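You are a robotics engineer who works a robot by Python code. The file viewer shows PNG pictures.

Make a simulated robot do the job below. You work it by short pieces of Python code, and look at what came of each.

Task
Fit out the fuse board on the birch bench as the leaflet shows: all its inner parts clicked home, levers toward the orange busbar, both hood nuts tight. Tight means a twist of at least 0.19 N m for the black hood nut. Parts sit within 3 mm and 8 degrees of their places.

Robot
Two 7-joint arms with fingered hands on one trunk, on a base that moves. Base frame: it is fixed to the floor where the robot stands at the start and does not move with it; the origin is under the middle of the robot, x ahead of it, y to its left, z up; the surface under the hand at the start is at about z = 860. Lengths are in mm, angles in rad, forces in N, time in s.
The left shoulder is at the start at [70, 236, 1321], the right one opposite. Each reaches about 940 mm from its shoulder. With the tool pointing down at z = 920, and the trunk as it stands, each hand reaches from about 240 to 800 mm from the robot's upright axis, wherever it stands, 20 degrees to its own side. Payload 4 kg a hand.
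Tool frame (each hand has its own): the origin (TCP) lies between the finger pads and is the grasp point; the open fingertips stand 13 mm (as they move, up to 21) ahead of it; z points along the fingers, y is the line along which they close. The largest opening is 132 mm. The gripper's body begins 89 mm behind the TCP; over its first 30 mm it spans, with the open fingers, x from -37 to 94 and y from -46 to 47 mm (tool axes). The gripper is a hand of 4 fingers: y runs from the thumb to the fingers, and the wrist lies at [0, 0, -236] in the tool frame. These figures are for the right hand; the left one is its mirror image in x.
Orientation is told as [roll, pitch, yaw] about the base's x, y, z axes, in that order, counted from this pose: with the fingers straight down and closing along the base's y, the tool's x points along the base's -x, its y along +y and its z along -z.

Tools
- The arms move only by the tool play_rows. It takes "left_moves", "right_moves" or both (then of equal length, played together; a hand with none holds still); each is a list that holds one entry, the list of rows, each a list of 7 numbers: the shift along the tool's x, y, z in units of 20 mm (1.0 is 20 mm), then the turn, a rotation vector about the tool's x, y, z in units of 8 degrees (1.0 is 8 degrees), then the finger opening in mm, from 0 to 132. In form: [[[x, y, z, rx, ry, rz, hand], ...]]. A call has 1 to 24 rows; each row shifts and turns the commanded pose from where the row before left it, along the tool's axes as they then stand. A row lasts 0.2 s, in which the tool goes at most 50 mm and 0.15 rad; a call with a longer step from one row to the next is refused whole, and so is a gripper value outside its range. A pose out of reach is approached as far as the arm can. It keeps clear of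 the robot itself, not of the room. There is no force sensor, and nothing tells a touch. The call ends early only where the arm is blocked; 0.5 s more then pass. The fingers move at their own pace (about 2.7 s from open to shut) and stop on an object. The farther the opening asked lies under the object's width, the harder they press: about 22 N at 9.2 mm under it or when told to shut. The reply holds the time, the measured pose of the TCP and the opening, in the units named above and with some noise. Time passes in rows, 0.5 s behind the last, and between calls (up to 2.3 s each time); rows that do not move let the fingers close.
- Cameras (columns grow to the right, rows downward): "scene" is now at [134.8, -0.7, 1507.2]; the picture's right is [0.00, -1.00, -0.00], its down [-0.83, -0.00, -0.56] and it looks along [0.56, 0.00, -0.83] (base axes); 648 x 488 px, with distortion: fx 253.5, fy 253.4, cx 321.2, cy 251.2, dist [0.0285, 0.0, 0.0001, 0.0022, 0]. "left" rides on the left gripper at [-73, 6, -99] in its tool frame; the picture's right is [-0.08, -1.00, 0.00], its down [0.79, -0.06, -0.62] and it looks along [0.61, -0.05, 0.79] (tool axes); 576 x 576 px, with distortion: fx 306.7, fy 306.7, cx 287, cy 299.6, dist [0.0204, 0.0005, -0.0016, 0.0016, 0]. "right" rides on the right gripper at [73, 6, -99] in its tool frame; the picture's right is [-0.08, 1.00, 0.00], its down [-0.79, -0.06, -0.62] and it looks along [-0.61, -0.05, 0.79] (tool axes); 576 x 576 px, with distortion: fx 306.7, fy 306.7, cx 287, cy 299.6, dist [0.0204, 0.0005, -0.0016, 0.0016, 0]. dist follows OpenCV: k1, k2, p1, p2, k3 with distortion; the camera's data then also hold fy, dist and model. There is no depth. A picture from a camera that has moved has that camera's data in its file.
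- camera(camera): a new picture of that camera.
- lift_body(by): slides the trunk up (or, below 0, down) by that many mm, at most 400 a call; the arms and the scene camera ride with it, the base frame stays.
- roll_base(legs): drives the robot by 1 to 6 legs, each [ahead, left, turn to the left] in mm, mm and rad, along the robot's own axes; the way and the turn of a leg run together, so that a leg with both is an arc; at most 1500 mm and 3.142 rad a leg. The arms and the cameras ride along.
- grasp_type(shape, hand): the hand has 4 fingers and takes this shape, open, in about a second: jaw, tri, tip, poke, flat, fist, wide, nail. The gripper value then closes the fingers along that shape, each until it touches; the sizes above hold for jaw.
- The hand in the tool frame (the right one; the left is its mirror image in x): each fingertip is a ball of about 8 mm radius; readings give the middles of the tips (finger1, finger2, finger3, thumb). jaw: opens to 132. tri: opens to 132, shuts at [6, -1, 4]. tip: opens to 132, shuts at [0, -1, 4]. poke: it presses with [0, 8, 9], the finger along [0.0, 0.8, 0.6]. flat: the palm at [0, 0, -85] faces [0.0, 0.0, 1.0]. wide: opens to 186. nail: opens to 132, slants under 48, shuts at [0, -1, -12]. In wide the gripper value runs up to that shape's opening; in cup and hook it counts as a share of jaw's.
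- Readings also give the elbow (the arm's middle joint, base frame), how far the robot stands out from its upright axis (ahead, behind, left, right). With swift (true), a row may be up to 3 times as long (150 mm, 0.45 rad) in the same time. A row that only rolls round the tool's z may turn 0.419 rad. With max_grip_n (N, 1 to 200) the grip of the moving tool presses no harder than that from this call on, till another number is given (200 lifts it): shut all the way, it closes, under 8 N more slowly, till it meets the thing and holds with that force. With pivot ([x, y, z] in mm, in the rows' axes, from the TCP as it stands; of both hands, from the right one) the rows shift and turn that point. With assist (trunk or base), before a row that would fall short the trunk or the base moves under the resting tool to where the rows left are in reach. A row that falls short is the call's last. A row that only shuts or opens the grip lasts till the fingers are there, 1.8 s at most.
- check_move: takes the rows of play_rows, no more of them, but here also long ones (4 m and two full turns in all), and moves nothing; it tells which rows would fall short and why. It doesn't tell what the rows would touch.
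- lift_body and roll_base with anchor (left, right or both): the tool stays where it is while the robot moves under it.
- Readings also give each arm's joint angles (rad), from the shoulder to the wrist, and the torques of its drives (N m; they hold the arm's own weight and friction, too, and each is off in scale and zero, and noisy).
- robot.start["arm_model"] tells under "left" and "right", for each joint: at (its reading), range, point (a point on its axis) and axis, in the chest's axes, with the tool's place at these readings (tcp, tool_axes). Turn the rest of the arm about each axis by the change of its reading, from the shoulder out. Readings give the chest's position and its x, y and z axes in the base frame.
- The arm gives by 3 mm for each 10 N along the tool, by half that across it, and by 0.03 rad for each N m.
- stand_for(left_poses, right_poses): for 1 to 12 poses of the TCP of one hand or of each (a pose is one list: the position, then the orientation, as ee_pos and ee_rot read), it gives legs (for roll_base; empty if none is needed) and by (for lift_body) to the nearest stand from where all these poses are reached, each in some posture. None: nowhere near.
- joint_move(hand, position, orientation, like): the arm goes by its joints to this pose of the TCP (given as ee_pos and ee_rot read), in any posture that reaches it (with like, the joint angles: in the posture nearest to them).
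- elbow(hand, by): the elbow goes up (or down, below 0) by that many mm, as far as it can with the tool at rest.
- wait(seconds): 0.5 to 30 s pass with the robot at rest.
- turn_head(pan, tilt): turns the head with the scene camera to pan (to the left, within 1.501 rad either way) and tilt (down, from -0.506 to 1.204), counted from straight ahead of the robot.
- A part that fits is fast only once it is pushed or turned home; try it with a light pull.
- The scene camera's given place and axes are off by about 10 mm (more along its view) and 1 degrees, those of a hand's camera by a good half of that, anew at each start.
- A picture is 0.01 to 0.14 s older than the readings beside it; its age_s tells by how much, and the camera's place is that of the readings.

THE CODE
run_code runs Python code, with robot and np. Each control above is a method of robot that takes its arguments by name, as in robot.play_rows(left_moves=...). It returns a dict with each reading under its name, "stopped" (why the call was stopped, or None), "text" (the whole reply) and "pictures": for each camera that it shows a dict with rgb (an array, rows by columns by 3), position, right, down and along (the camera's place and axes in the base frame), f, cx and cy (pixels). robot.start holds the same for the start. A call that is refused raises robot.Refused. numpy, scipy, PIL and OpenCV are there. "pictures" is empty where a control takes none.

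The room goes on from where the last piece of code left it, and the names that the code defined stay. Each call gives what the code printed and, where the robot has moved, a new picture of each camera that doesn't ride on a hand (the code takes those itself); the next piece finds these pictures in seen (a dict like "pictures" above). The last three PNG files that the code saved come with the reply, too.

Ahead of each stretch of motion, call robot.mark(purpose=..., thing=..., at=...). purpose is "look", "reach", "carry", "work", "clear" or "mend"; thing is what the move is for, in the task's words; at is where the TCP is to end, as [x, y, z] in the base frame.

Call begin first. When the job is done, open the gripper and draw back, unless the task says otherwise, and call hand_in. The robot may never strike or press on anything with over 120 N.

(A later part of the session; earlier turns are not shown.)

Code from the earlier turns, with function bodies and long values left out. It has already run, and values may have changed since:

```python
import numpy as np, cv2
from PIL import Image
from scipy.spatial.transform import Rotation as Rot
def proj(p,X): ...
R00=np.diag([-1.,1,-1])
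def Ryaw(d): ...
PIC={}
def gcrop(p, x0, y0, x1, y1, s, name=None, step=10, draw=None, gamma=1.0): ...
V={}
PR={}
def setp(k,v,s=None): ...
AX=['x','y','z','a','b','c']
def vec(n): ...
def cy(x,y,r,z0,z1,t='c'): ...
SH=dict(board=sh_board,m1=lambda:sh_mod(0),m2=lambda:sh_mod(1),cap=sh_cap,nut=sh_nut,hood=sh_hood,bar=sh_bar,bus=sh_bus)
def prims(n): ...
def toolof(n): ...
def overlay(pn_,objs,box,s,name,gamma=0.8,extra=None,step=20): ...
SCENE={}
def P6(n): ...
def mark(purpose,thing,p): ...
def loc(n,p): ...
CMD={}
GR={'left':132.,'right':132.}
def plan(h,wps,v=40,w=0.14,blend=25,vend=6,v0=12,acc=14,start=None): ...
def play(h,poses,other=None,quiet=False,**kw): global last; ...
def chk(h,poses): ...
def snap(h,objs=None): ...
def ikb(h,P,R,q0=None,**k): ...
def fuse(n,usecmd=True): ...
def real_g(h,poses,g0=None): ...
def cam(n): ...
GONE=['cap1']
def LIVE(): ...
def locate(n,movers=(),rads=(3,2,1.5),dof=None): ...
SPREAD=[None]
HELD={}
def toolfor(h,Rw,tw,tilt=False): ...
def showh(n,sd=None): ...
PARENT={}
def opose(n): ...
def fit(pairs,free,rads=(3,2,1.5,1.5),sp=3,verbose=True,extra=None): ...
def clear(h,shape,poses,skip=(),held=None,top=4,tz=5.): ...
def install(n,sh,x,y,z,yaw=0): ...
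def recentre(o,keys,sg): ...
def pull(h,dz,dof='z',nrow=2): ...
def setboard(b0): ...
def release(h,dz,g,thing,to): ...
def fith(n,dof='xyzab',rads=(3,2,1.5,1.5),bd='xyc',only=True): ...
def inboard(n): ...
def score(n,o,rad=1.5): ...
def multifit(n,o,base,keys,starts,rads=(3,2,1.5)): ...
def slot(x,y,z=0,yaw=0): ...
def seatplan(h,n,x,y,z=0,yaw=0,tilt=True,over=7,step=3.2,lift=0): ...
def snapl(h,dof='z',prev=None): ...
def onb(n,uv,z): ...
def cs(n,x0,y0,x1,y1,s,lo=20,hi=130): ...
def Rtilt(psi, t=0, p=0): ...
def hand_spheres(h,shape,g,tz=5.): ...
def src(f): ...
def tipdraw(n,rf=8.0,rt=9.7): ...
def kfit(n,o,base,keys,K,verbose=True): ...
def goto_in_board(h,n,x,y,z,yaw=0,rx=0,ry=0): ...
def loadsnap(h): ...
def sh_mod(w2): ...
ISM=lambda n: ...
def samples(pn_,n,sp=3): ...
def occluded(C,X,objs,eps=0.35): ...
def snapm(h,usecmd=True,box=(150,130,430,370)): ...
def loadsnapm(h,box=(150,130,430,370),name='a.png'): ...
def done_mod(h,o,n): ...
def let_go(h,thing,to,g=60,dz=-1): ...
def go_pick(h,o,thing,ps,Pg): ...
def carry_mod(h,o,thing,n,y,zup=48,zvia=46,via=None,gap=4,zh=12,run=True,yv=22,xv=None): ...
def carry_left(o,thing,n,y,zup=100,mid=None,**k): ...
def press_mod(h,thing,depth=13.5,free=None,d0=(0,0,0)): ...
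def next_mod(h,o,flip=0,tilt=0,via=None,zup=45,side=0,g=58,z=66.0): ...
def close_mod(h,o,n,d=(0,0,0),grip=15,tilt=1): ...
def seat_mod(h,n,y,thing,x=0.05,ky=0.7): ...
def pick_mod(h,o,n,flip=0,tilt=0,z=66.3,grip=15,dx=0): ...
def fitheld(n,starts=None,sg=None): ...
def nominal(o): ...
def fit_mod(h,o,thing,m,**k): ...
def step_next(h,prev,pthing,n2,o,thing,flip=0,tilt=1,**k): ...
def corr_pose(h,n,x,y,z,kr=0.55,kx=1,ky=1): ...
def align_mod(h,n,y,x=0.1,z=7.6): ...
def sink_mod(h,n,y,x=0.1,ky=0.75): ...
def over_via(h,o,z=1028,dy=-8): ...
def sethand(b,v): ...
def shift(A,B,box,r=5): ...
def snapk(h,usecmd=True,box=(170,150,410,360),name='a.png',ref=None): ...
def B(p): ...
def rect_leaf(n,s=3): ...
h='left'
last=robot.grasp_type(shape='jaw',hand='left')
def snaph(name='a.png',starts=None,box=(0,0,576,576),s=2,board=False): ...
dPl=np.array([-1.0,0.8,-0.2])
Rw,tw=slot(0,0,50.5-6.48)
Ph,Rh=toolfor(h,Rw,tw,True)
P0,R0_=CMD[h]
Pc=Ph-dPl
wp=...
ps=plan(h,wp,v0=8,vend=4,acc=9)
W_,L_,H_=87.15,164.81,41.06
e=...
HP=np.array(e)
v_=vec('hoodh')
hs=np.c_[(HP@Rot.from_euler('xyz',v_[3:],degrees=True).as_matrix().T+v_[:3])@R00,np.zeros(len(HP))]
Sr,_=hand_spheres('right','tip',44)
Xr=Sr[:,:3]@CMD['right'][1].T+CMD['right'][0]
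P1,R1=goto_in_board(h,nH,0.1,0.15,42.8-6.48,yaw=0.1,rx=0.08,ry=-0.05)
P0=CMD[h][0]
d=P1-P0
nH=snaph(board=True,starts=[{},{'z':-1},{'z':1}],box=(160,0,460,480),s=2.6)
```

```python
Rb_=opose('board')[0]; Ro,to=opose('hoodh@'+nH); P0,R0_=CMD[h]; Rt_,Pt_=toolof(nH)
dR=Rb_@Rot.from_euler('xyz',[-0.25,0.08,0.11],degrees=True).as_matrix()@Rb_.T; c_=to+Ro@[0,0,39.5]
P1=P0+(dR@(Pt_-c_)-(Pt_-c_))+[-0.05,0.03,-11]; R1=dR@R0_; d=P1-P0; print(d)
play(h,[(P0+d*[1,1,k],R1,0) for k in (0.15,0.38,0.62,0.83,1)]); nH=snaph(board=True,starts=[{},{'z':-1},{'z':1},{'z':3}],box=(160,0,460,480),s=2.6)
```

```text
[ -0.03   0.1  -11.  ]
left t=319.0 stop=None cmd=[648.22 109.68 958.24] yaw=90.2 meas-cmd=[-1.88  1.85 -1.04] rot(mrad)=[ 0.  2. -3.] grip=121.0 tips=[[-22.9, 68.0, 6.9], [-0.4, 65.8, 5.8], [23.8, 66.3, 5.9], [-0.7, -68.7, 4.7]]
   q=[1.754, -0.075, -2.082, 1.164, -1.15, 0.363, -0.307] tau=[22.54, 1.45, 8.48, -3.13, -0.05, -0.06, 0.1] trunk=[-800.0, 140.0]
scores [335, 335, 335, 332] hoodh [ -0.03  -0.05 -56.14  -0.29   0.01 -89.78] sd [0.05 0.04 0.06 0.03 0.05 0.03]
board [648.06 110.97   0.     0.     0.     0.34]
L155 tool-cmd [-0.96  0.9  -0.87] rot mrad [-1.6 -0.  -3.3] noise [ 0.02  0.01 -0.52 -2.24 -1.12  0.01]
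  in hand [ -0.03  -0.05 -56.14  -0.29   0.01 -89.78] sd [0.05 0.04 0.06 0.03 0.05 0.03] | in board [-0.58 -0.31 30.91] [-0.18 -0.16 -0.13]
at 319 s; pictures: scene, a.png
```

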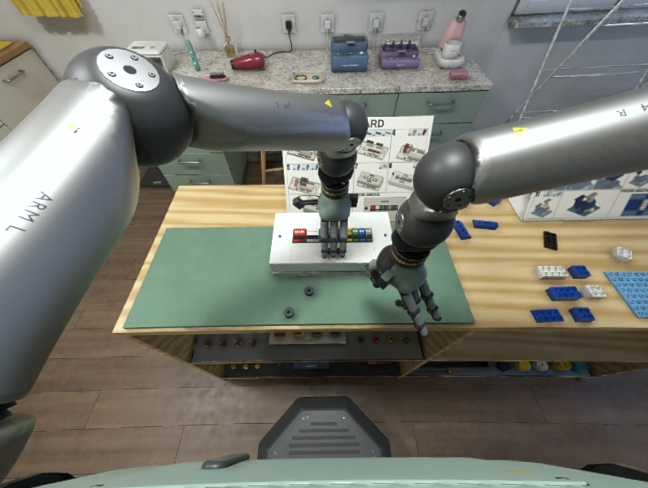

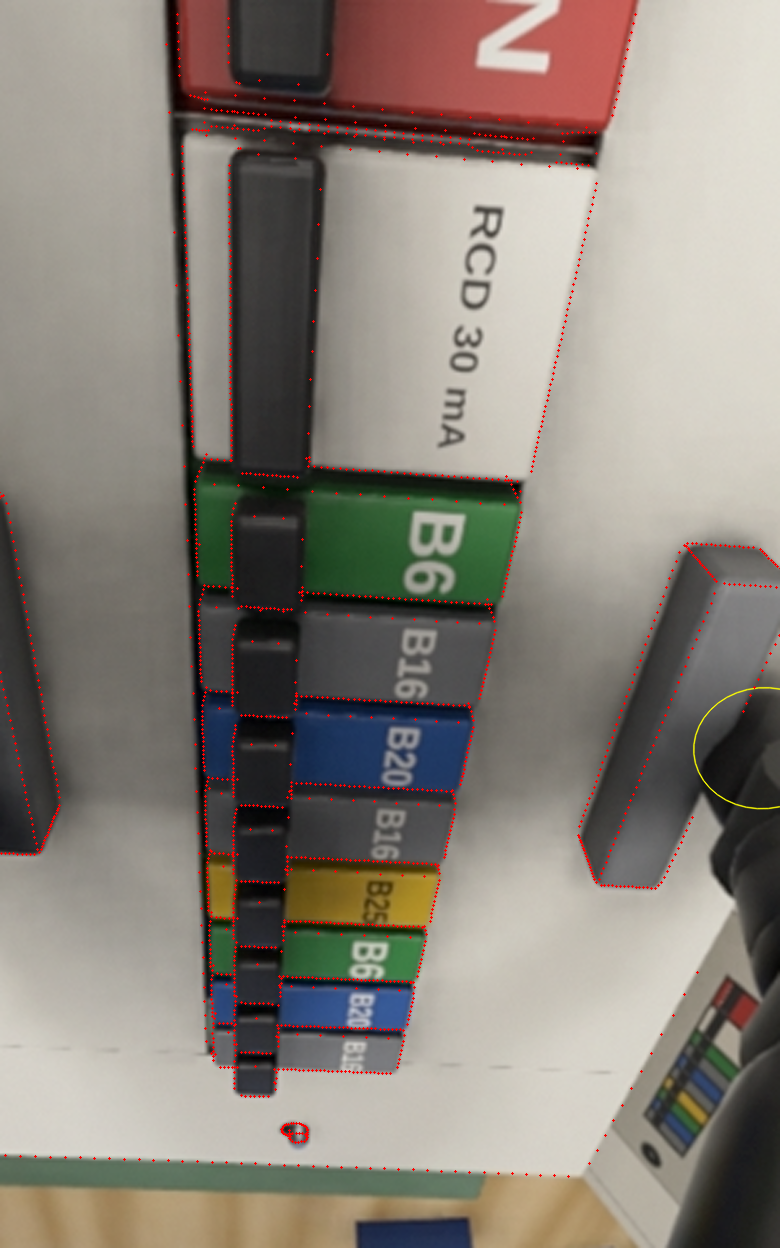

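```python
P0,R0_=CMD[h]; d=np.array([0.7,0.15,-12.2])
play(h,[(P0+d*[min(1,1.5*k),min(1,1.5*k),k],R0_,0) for k in (0.16,0.4,0.64,0.85,1)]); nH=snaph(board=True,starts=[{},{'z':-1},{'z':1},{'z':3}],box=(160,0,460,480),s=2.6)
nR=snap('right',LIVE()); fuse(nR); Image.fromarray(PIC[nR]['rgb']).resize((1152,1152)).save('b.png')
```

```text
left t=320.2 stop=None cmd=[648.92 109.83 946.04] yaw=90.2 meas-cmd=[0.2  3.53 3.56] rot(mrad)=[ 0.  2. -3.] grip=121.6 tips=[[-22.9, 68.0, 6.9], [-0.4, 65.8, 5.8], [23.8, 66.3, 5.9], [-0.7, -68.7, 4.7]]
   q=[1.735, -0.082, -2.093, 1.145, -1.14, 0.358, -0.316] tau=[20.07, 1.28, 7.17, -2.83, 0.0, 0.18, 0.07] trunk=[-800.0, 140.0]
scores [300, 300, 300, 300] hoodh [  0.08   0.06 -55.84  -0.28   0.   -89.75] sd [0.05 0.04 0.05 0.03 0.06 0.04]
board [648.17 111.63   0.     0.     0.     0.38]
L156 tool-cmd [-0.14  2.18  2.13] rot mrad [ 3.5  2.  -3.8] noise [-0.01 -0.07  0.64  3.27  0.29 -0.02]
  in hand [  0.08   0.06 -55.84  -0.28   0.   -89.75] sd [0.05 0.04 0.05 0.03 0.06 0.04] | in board [ 0.6   0.84 22.01] [ 0.12 -0.05 -0.17]
at 320 s; pictures: scene, a.png, b.png
```

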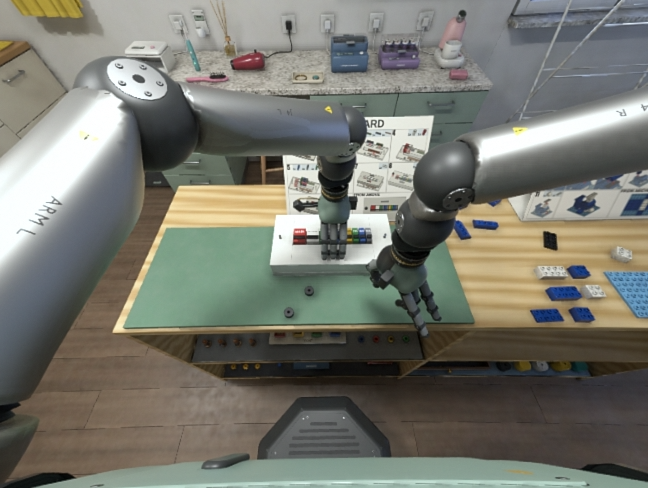

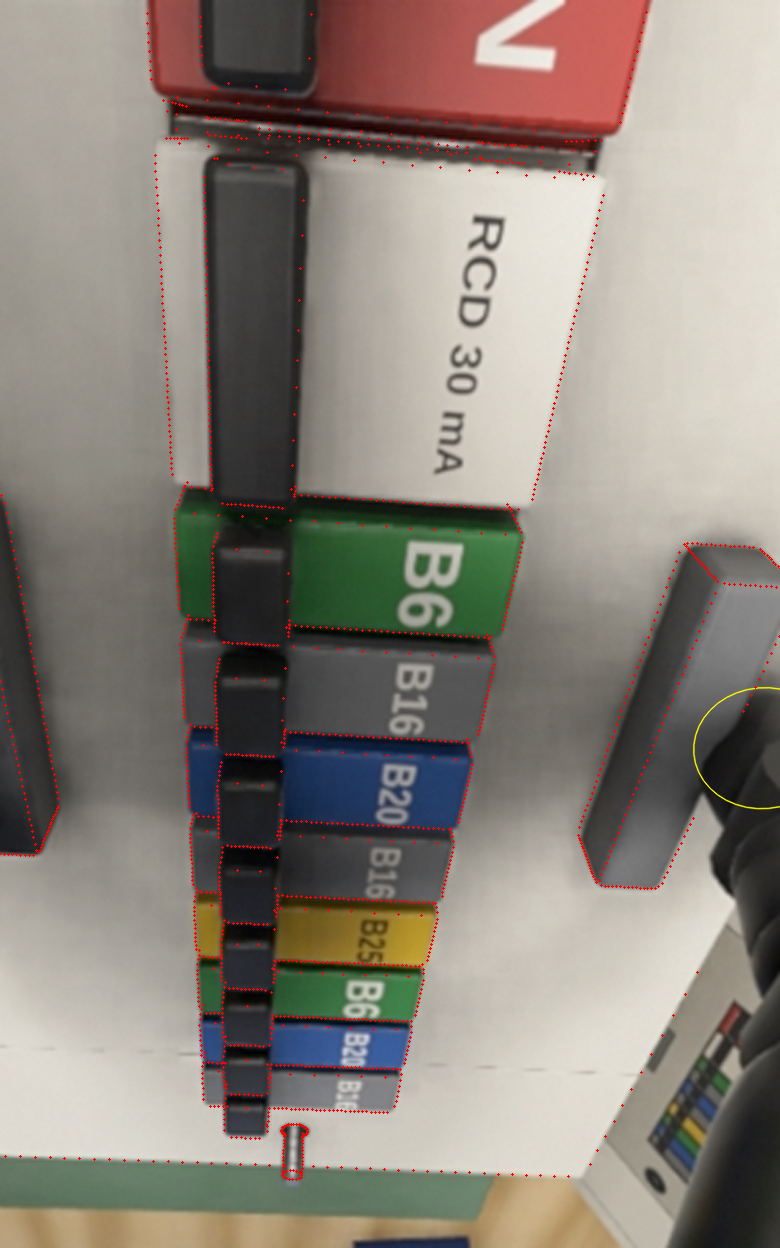

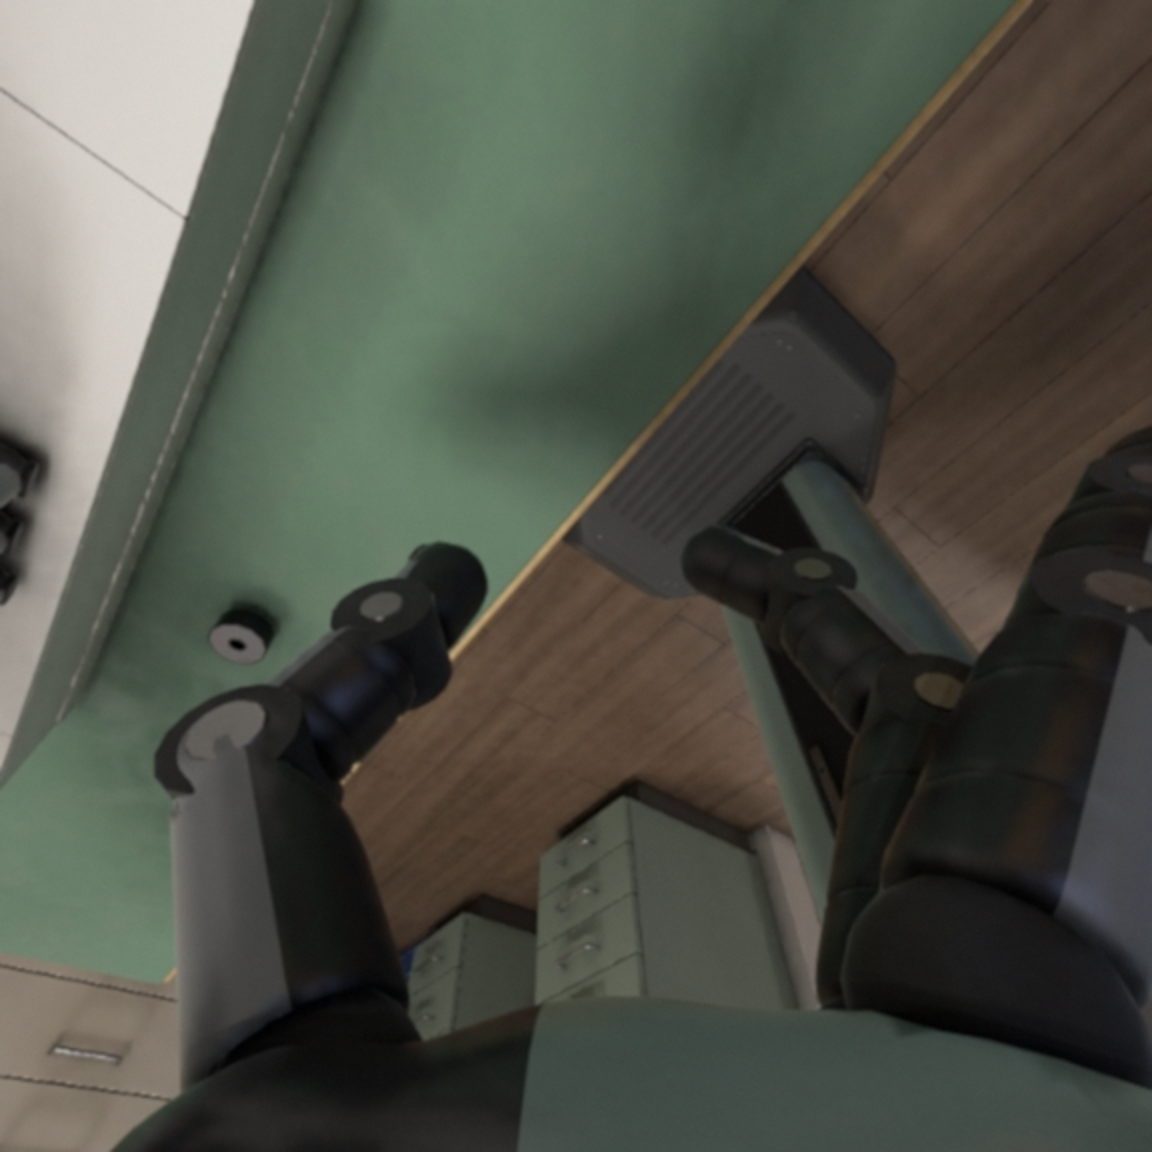

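```python
p_,e_=inboard(nH); install('hoodI','hood',p_[0],p_[1],p_[2],e_[2]); 
gcrop(cam(nR),60,0,200,200,6,'a.png',gamma=0.6)
gcrop(cam(nR),0,220,120,400,6,'b.png',gamma=0.6)
nS=snap('scene',LIVE()); gcrop(cam(nS),255,200,415,290,8,'c.png',step=0)
for z in (0,19.67,22,60.7,63):
    X=np.array([loc('board',[-87.2,y,z]) for y in (-130,-100,-50,0,100)]); print(z,proj(cam(nR),X).round(1).tolist())
```

```text
0 [[159.5, 56.4], [139.5, 107.3], [112.3, 175.6], [90.6, 229.3], [57.8, 309.0]]
19.67 [[147.4, 56.8], [126.7, 112.2], [99.0, 185.1], [77.1, 241.5], [44.7, 323.6]]
22 [[145.8, 56.9], [125.1, 112.8], [97.2, 186.4], [75.4, 243.1], [43.1, 325.5]]
60.7 [[112.6, 58.0], [90.8, 125.8], [62.9, 210.7], [41.8, 273.4], [11.7, 360.3]]
63 [[110.1, 58.1], [88.3, 126.7], [60.4, 212.5], [39.4, 275.5], [9.5, 362.7]]
at 320 s; pictures: a.png, b.png, c.png
```

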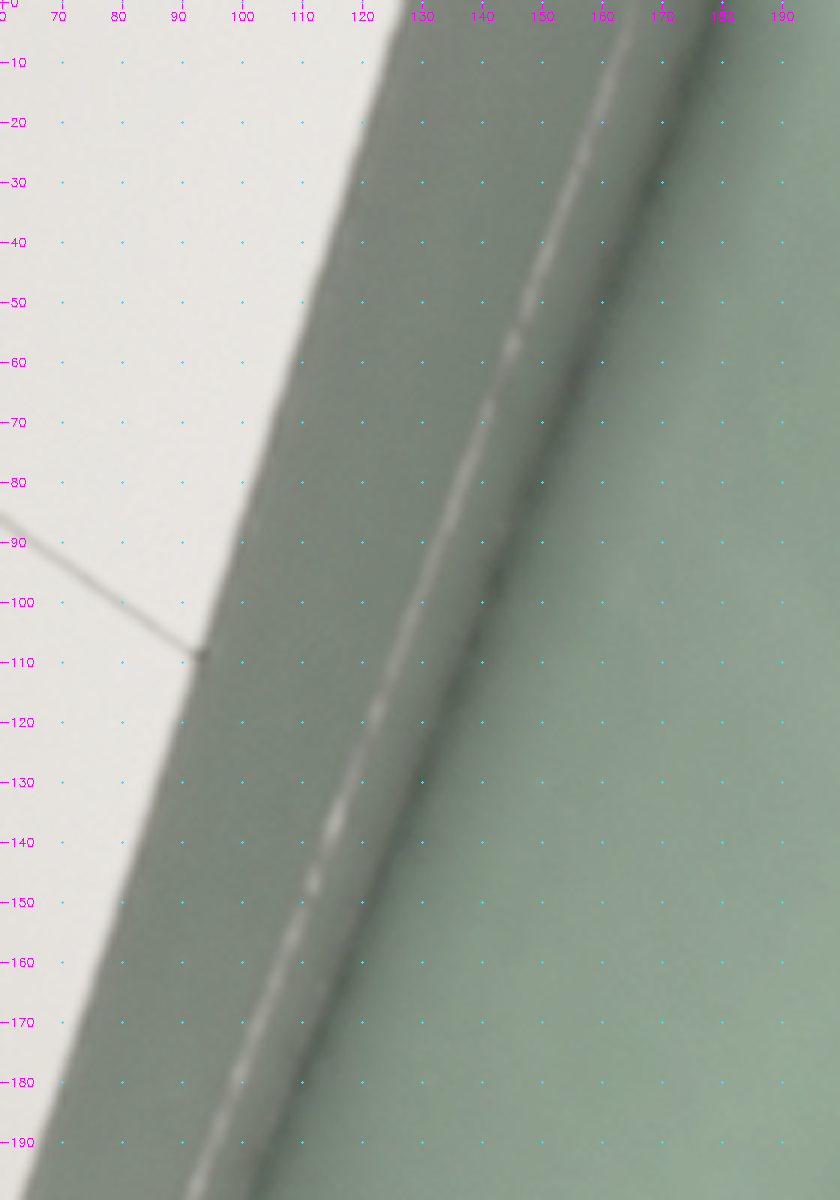

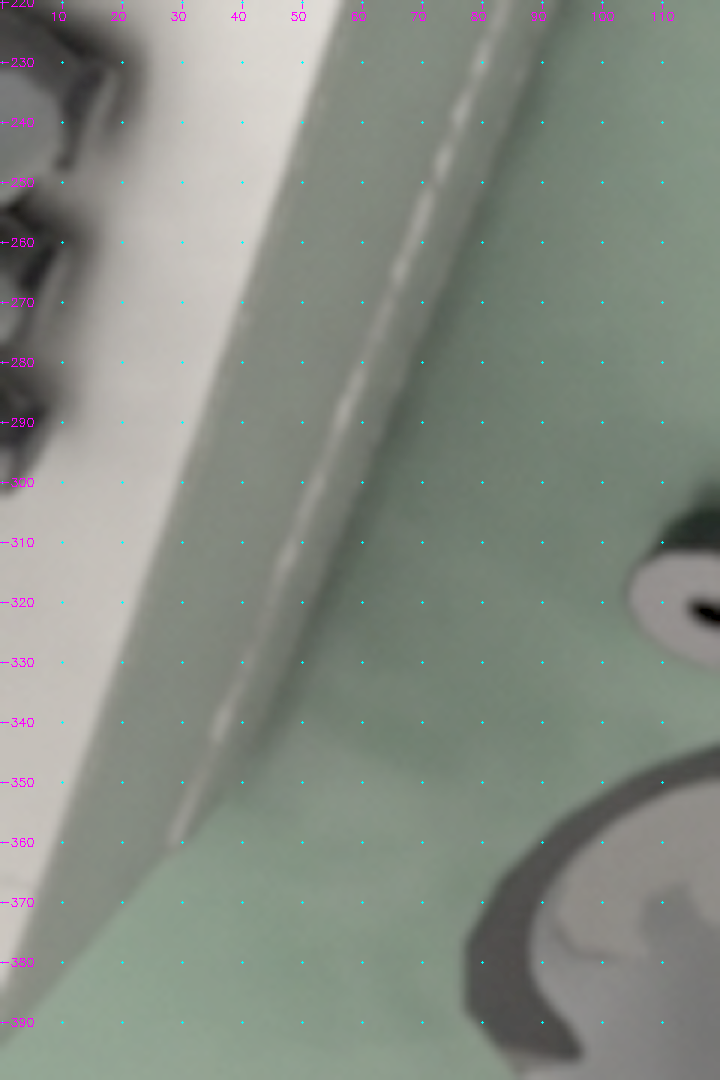

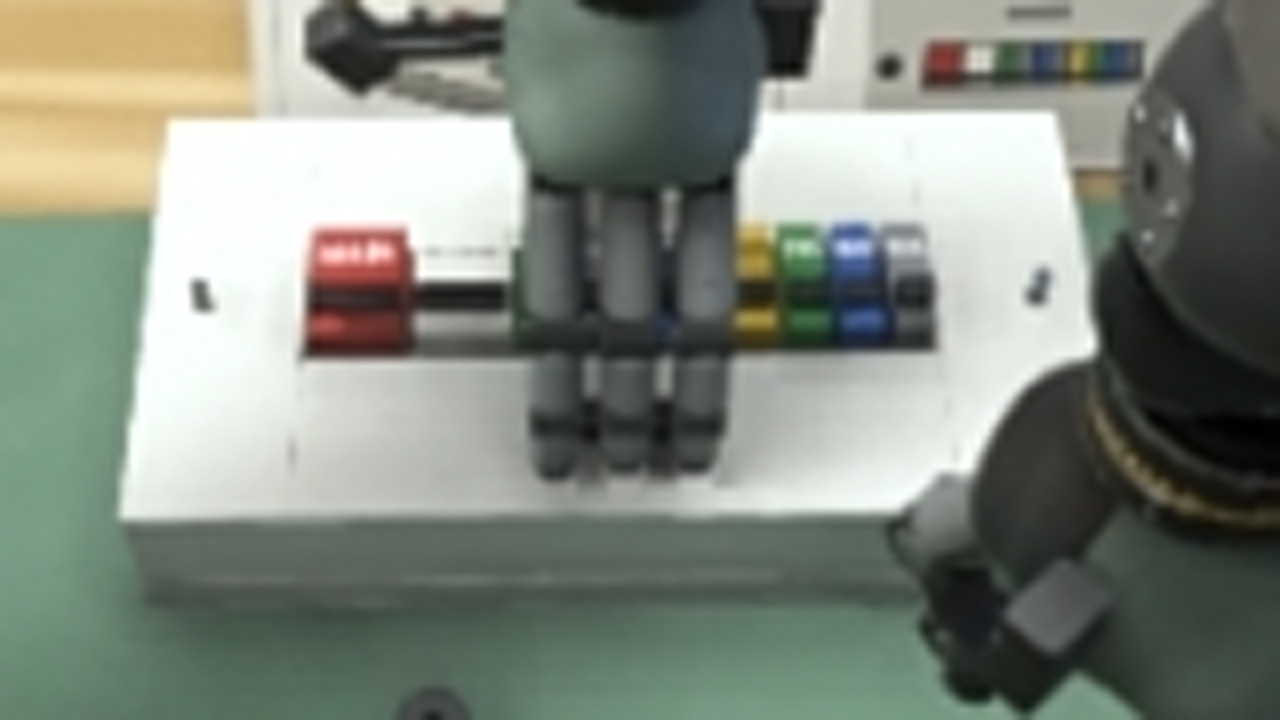

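```python
GONE.append('hoodI') if 'hoodI' not in GONE else None
P0,R0_=CMD[h]; mark('work','hood',P0+[0,0,2]); d0=np.array([-0.4,-0.6,0])
play(h,[(P0+d0*min(1,d/4)+[0,0,-d],R0_,0) for d in (2.5,5.5,8.0,9.5)])
def snaphl(name):
    n=snap('left',LIVE()); fuse(n,False); SCENE[n].append(f'hoodh@{n}'); recentre('hoodh','xyzabc',(3,3,3,3,3,3))
    for a,s in zip(AX,(1.5,1.5,1.5,2.5,2.5,2.5)): PR[f'{n}.{a}']=(0,s)
    sd=multifit(n,f'hoodh@{n}','hoodh','xyzabc',[{},{'z':-1},{'z':1},{'z':2}],rads=(5,3,2,1.5))
    objs=[a for a in SCENE[n] if a=='board' or a in PARENT]; fit([(n,a) for a in objs],P6(n),rads=(4,3,2,1.5),verbose=False)
    showh(n,sd); overlay(n,SCENE[n],(160,0,460,480),2.6,name,step=0,gamma=0.9); return n
nH1=snaphl('a.png'); nR1=snap('right',LIVE()); fuse(nR1)
def seam(n):
    g=cv2.cvtColor(PIC[n]['rgb'],cv2.COLOR_RGB2GRAY).astype(float); out=[]
    for r0,xe in ((50,112),(130,87),(210,61),(290,35)):
        xs=[]
        for r in range(r0,r0+20):
            c=int(round(xe-(r-r0)*0.32)); seg=g[r,c-6:c+7]; lv=(seg[:3].mean()+seg[-3:].mean())/2; j=np.argmax(seg<lv); xs.append(c-6+j-1+(seg[j-1]-lv)/(seg[j-1]-seg[j]))
        out.append(round(np.mean(xs),2))
    return out
print('top edge px before',seam(nR),'pressed',seam(nR1))
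```

```text
left t=321.4 stop=None cmd=[648.52 109.23 936.54] yaw=90.2 meas-cmd=[-0.68  3.2  11.66] rot(mrad)=[ 0.  4. -3.] grip=120.4 tips=[[-22.9, 68.0, 6.9], [-0.4, 65.8, 5.8], [23.8, 66.3, 5.9], [-0.7, -68.5, 4.5]]
   q=[1.728, -0.089, -2.098, 1.126, -1.14, 0.365, -0.325] tau=[10.78, -0.38, 3.65, 0.61, 0.38, 0.3, 0.2] trunk=[-800.0, 140.0]
scores [295, 295, 295, 295] hoodh [  0.2   -0.1  -54.98  -0.24  -0.13 -89.75] sd [0.05 0.04 0.05 0.03 0.06 0.04]
L159 tool-cmd [ 0.19  2.68 10.74] rot mrad [ 3.7  4.7 -3.8] noise [ 0.73 -0.54  0.22  2.96  1.42  0.1 ]
  in hand [  0.2   -0.1  -54.98  -0.24  -0.13 -89.75] sd [0.05 0.04 0.05 0.03 0.06 0.04] | in board [ 0.56  0.86 21.99] [ 0.18 -0.03 -0.17]
top edge px before [np.float64(107.96), np.float64(82.47), np.float64(56.31), np.float64(29.49)] pressed [np.float64(105.73), np.float64(80.57), np.float64(54.67), np.float64(28.29)]
at 321 s; pictures: scene, a.png
```

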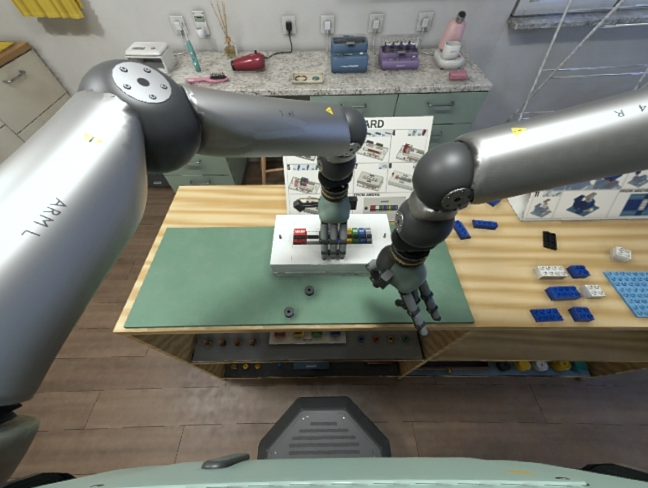

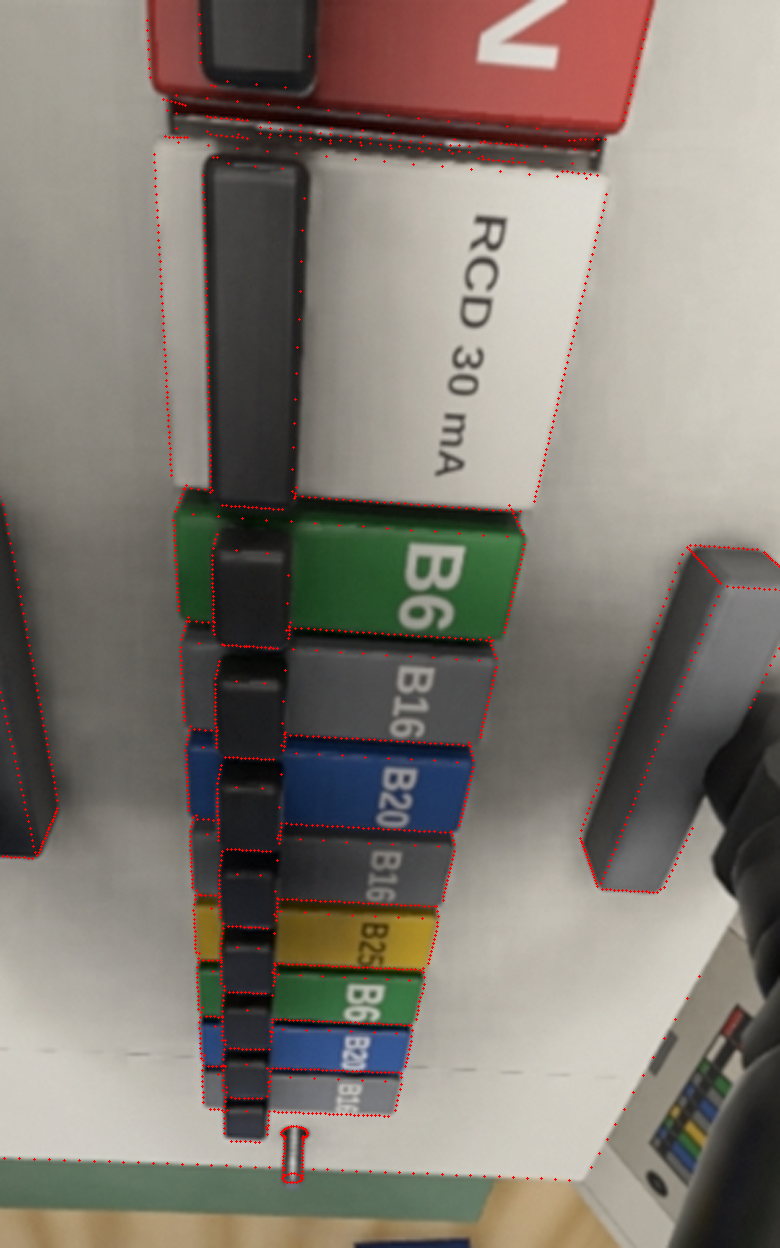

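```python
p_,e_=inboard(nH1)
for a,v_ in zip(AX,[0.5,0.7,21.8,0,0,-0.17]): V[f'hoodI.{a}']=v_
GONE.remove('hoodI'); HELD.pop('left'); print(LIVE())
P0,R0_=CMD[h]; Pt=P0+[-8,6,68]; mark('clear','hood',Pt)
play(h,[(P0+[0.1,0.4,5],R0_,0),(P0+[0.2,0.9,10.2],R0_,0),(P0+[0.2,0.9,10.2],R0_,132)])
ps=plan(h,[(P0+[0.2,0.9,34],R0_,132,14),(Pt,Ryaw(93),132,24)],v0=5,vend=10)
print(clear(h,'jaw',[(p+[-0.3,1.5,0],r,g) for p,r,g in ps],top=3))
if last['left_grip_width']>128: play(h,ps)
```

```text
['board', 'nutA', 'nutB', 'capP1', 'capP0', 'capP2', 'gbarI', 'busI', 'bbarI', 'mainI', 'rcdI', 'grnLI', 'gr3I', 'blu2I', 'gr1I', 'yelI', 'grnRI', 'blu1I', 'gr2I', 'hoodI']
left t=323.2 stop=None cmd=[648.72 110.13 946.74] yaw=90.2 meas-cmd=[-0.    1.53  0.56] rot(mrad)=[ 2.  4. -4.] grip=130.8 tips=[[-23.1, 69.8, 7.7], [-0.7, 72.4, 5.0], [23.6, 73.3, 4.3], [-0.3, -75.0, 4.4]]
   q=[1.731, -0.084, -2.093, 1.145, -1.141, 0.356, -0.318] tau=[20.15, 0.98, 7.35, -2.31, -0.04, 0.05, 0.16] trunk=[-800.0, 140.0]
[('hoodI', (6.3, 'outtip')), ('grnLI', (33.2, 'outtip')), ('gr3I', (33.2, 'midtip'))]
left t=324.6 stop=None cmd=[ 640.52  115.23 1004.54] yaw=93.0 meas-cmd=[-1.38  2.7   0.56] rot(mrad)=[-2. -1.  4.] grip=132.0 tips=[[-23.0, 73.8, 5.3], [0.5, 74.0, 5.1], [23.4, 74.0, 5.1], [-0.1, -75.7, 3.4]]
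   q=[1.826, -0.019, -2.011, 1.25, -1.22, 0.375, -0.243] tau=[20.32, 1.58, 8.09, -3.27, 0.0, 0.09, 0.07] trunk=[-800.0, 140.0]
at 325 s; pictures: scene
```

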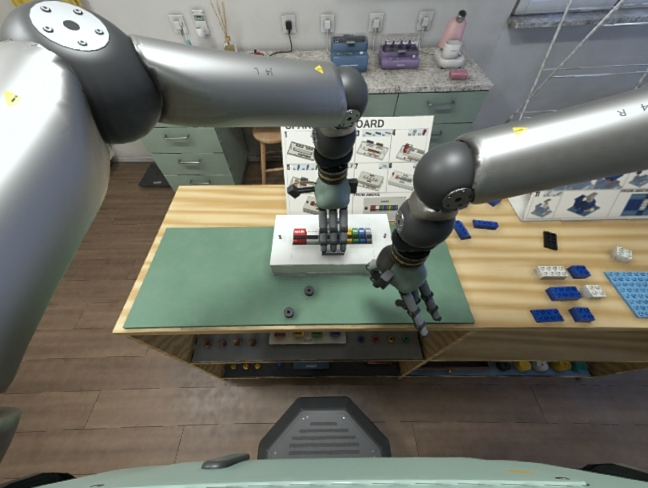

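```python
nL=snap('left',LIVE()); fuse(nL); recentre('board','xyc',(2,2,0.5)); recentre('hoodI','xyzc',(1,1,1,0.5))
objs=[a for a in SCENE[nL] if a=='board' or a in PARENT]
fit([(nL,a) for a in objs],P6(nL)+['board.x','board.y','board.c','hoodI.x','hoodI.y','hoodI.z','hoodI.c'],rads=(4,3,2,1.5),verbose=False); print(vec('board'),vec('hoodI'))
overlay(nL,SCENE[nL],(0,0,576,576),2,'a.png',step=0,gamma=0.9)
Pn=loc('nutB',[0,0,15.0]); Rn=Ryaw(122); dPl=np.array([-1.2,0.8,-0.4]); Ph=Pn-dPl+[0,0,22]; P0,R0_=CMD[h]
wp=[(np.array([500,196,992.]),Ryaw(114),44,38),(Ph+[3,-2,38],Rn,44,28),(Ph,Rn,44,12)]
ps=plan(h,wp,v0=10,vend=4,w=0.145)
SPREAD[0]=102; print(len(ps),clear(h,'tip',[(p+dPl,r,g) for p,r,g in real_g(h,ps)],top=4)); SPREAD[0]=None
Sr,_=hand_spheres('right','tip',44); Xr=Sr[:,:3]@CMD['right'][1].T+CMD['right'][0]
def handgap(ps,h='left',g=None):
    o='right' if h=='left' else 'left'; So,_=hand_spheres(o,'tip',max(GR[o],24)); Xo=So[:,:3]@CMD[o][1].T+CMD[o][0]; out=[]
    for p,r,g in ps:
        S,_=hand_spheres(h,'tip',max(g,24)); X=S[:,:3]@r.T+p; out.append((np.linalg.norm(X[:,None]-Xo[None],axis=2)-So[:,3]-S[:,3:4]).min())
    return round(min(out))
print('hand gap',handgap(real_g(h,ps)),chk(h,ps)[:80],ikb(h,Pn,Rn))
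```

```text
[648.11 111.66   0.     0.     0.     0.33] [ 0.99  0.   21.13  0.    0.   -0.06]
12 [('nutB', (16.7, 'midtip')), ('mat', (24.0, 'midtip')), ('rcdI', (29.2, 'thumbtip')), ('mainI', (33.2, 'thumbtip'))]
hand gap 44 every row is in reach
left fingertips at the last pose, as now bent (base frame) (array([ 1.59,  0.39, -2.02,  2.03, -1.17, -0.17,  0.59]), np.float64(3.5040636720219573e-13), np.float64(3.92678394376863e-16), np.float64(0.3003841045777542))
at 325 s; pictures: scene, a.png
```

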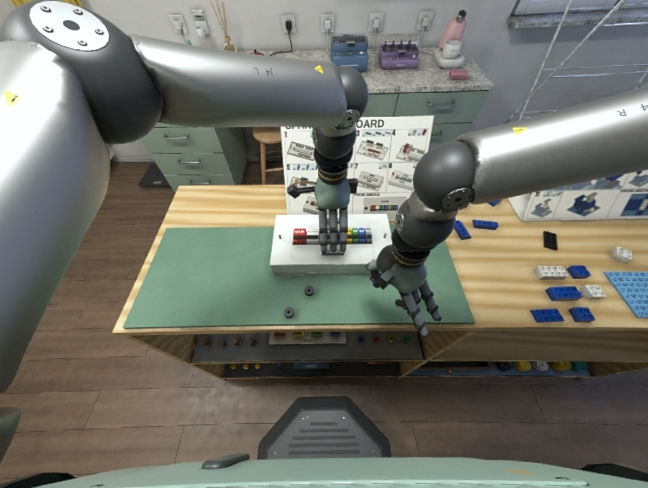

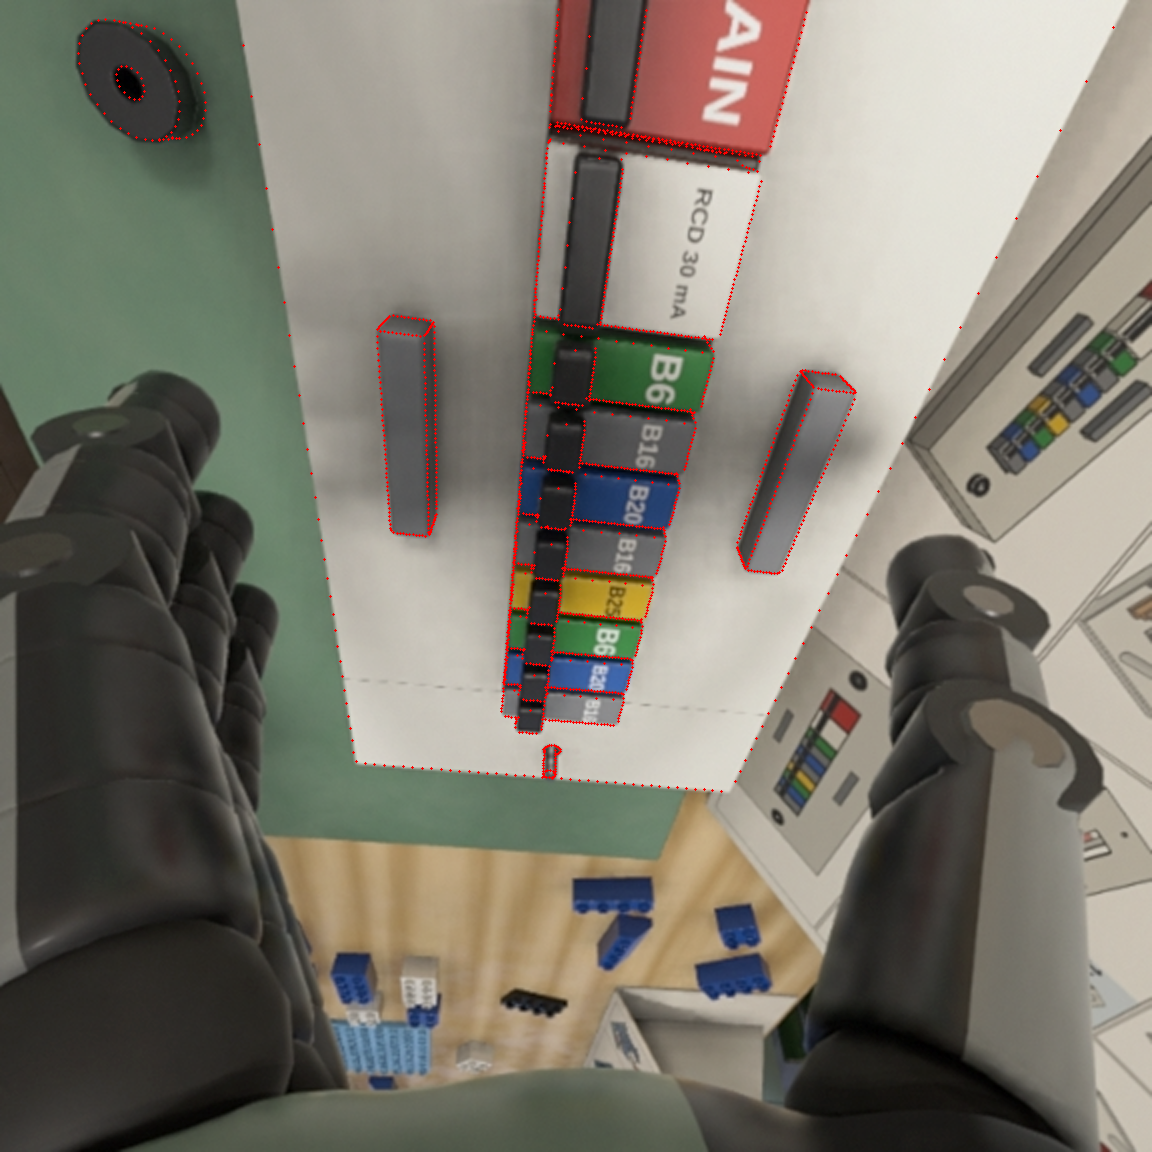

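```python
V['hoodI.z']=21.6; V['hoodI.x']=0.8
mark('reach','black hood nut',Pn)
last=robot.grasp_type(shape='tip',hand='left'); GR[h]=132
play(h,ps,max_grip_n=12)
nL=snap('left',LIVE()); fuse(nL); recentre('nutB','xy',(3,3)); 
locate(nL,['nutB'],rads=(5,3,2,1.5),dof=lambda o:[o+'.x',o+'.y'])
overlay(nL,SCENE[nL],(130,110,450,390),4,'a.png',step=0,gamma=0.6,extra=tipdraw(nL))
```

```text
left t=329.1 stop=None cmd=[453.33 224.77 907.71] yaw=122.0 meas-cmd=[-0.2   2.43  0.39] rot(mrad)=[-3.  4. -1.] grip=43.5 tips=[[-23.0, 102.6, -13.0], [0.6, 31.0, 4.2], [22.8, 102.6, -10.8], [0.5, -32.8, 3.8]]
   q=[1.655, 0.394, -2.014, 2.08, -1.169, -0.127, 0.621] tau=[16.78, -0.2, 8.92, 1.12, -0.03, 0.1, 0.17] trunk=[-800.0, 140.0]
L162 tool [453.07 226.48 908.43] tool-cmd [-0.26  1.71  0.71] rot mrad [-1.8  4.6 -2. ] noise [-0.18 -0.16  0.5   0.84  0.4  -0.31]
   nutB [452.48 225.13   0.     0.     0.     0.  ] sd [0.13 0.14]
at 329 s; pictures: scene, a.png
```

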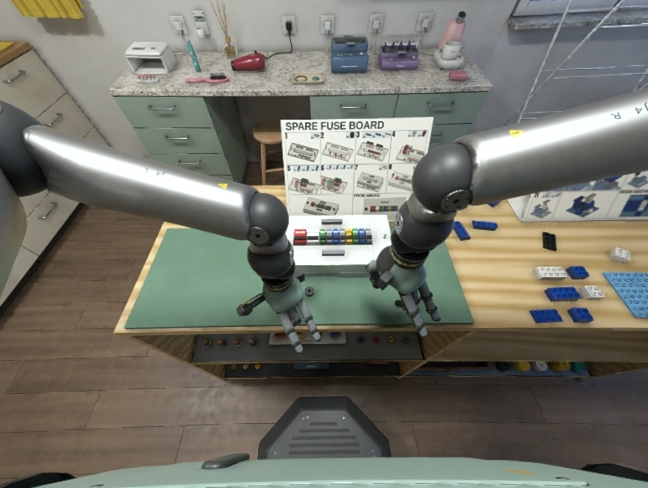

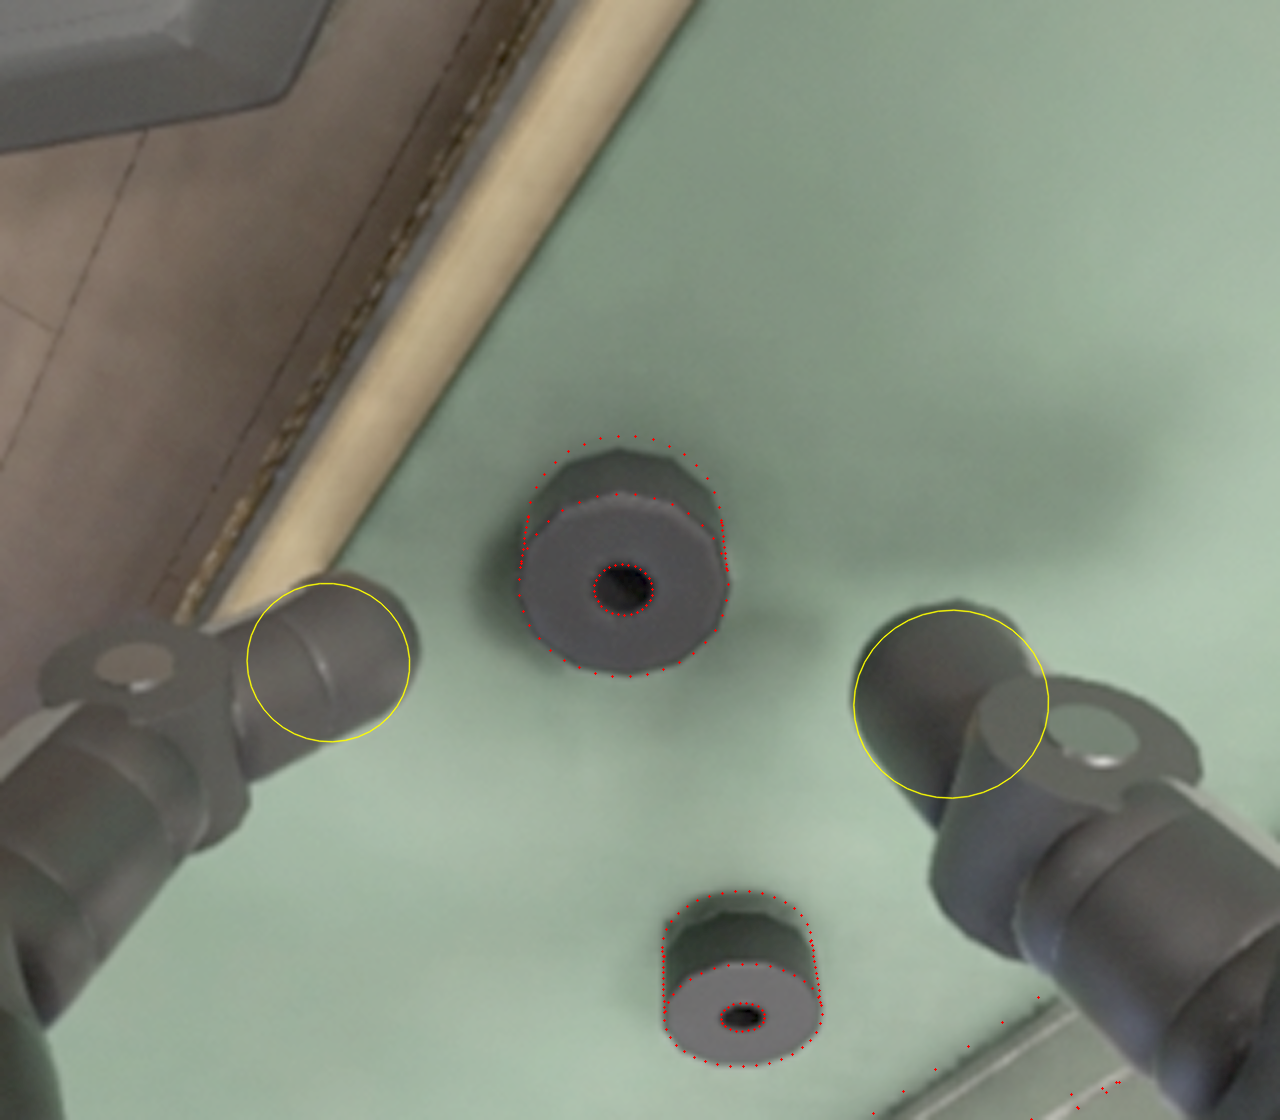

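```python
from scipy.ndimage import map_coordinates
def topview(n,C,R=np.eye(3),half=17,s=24,gamma=0.6):
    u=np.arange(-half,half,1/s); X,Y=np.meshgrid(u,u); Pw=C+np.stack([-Y,-X,0*X],-1).reshape(-1,3)@R.T
    uv=proj(cam(n),Pw).reshape(X.shape+(2,)).astype(np.float32); im=cv2.remap(PIC[n]['rgb'],uv[...,0],uv[...,1],cv2.INTER_CUBIC)
    return (255*(im/255.)**gamma).astype(np.uint8)
def outline(n,C,angs,r0=10.3,r1=14):
    g=cv2.cvtColor(PIC[n]['rgb'],cv2.COLOR_RGB2GRAY).astype(float); rr=np.arange(r0,r1,0.05); out=[]
    for a in np.radians(angs):
        uv=proj(cam(n),C+np.outer(rr,[np.cos(a),np.sin(a),0])); I=map_coordinates(g,[uv[:,1],uv[:,0]],order=3); d=np.abs(np.gradient(I)); w=np.maximum(d-0.5*d.max(),0); out.append((rr*w).sum()/w.sum())
    return np.array(out)
def phase(n,C,a0,a1):
    an=np.arange(a0,a1,1.5); r=outline(n,C,an); a=np.radians(an); M=np.c_[np.ones_like(a),np.cos(a),np.sin(a),np.cos(12*a),np.sin(12*a)]; c=np.linalg.lstsq(M,r,rcond=None)[0]
    return dict(r=c[0].round(2),dx=c[1].round(2),dy=c[2].round(2),amp=np.hypot(c[3],c[4]).round(3),vertex=(np.degrees(np.arctan2(c[4],c[3]))/12%30).round(1))
C=loc('nutB',[0,0,15.0]); azc=np.degrees(np.arctan2(*(cam(nL)['position']-C)[[1,0]])); print(azc,phase(nL,C,azc+80,azc+280))
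Image.fromarray(topview(nL,C)).save('a.png')
```

```text
125.3847719196552 {'r': np.float64(12.02), 'dx': np.float64(0.06), 'dy': np.float64(0.01), 'amp': np.float64(0.193), 'vertex': np.float64(9.3)}
at 329 s; pictures: a.png
```

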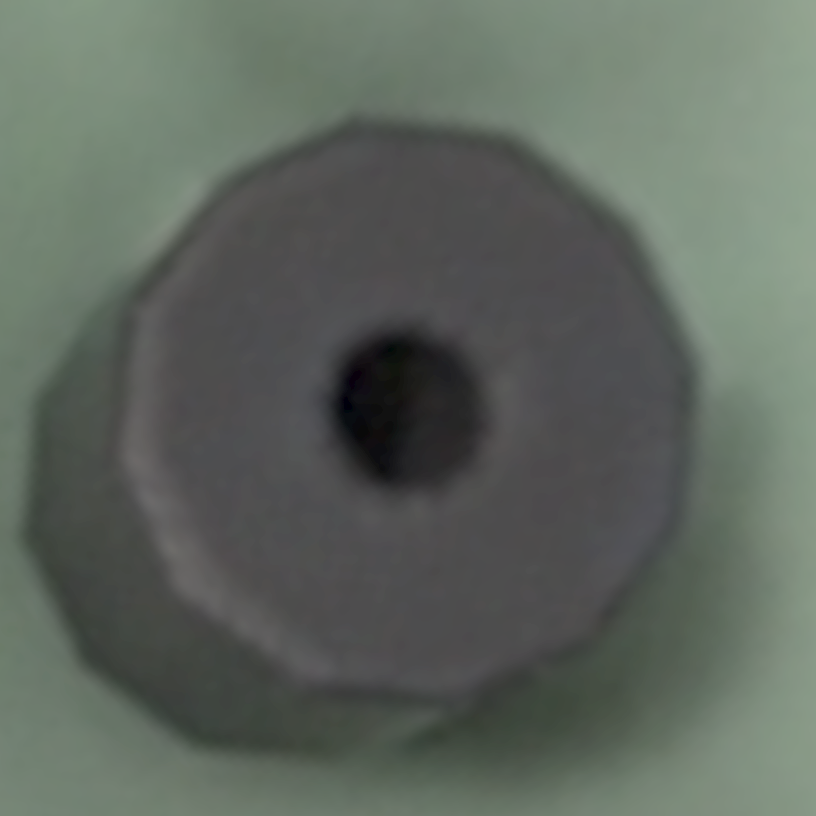

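```python
setp('nutC',4.2,1); setp('nutCR',7,2)
def sh_nut(): v=V; return [cy(0,0,v['nutR'],v['nutC'],v['nutH']),cy(0,0,v['nutHole'],v['nutH']-0.01,v['nutH'],'d'),cy(0,0,v['nutCR'],0,v['nutC'])]
SH['nut']=sh_nut
Pn=loc('nutB',[0,0,15.2]); Rn=Ryaw(114.3); Pc=Pn-[-0.6,1.4,0.3]; P0,R0_=CMD[h]
ps=plan(h,[(Pc+[0,0,8],Rn,38,9),(Pc,Rn,38,6)],v0=5,vend=3); print(len(ps))
play(h,ps)
nL=snap('left',LIVE()); fuse(nL); recentre('nutB','xy',(2,2)); locate(nL,['nutB'],rads=(4,3,2,1.5),dof=lambda o:[o+'.x',o+'.y'])
R_,t_=toolof(nL); print('nut in tool',R_.T@(loc('nutB',[0,0,10])-t_))
overlay(nL,SCENE[nL],(170,170,410,380),5,'a.png',step=0,gamma=0.6,extra=tipdraw(nL))
```

```text
6
left t=330.6 stop=None cmd=[453.08 223.73 885.21] yaw=114.3 meas-cmd=[-1.42  1.84  2.09] rot(mrad)=[-0.  3. -0.] grip=37.7 tips=[[-22.7, 97.1, -5.7], [0.1, 26.6, 4.7], [23.3, 98.4, -9.1], [-0.5, -27.8, 2.5]]
   q=[1.616, 0.374, -2.049, 2.046, -1.138, -0.166, 0.471] tau=[17.06, 0.67, 8.75, 1.15, -0.02, -0.06, 0.17] trunk=[-800.0, 140.0]
L163 tool [452.06 224.87 885.69] tool-cmd [-1.02  1.14  0.48] rot mrad [ 0.7  3.3 -1.1] noise [-0.03  0.01 -0.17  0.92  0.84 -0.97]
   nutB [452.41 225.12   0.     0.     0.     0.  ] sd [0.18 0.17]
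nut in tool [-0.07 -0.43  5.38]
at 331 s; pictures: scene, a.png
```

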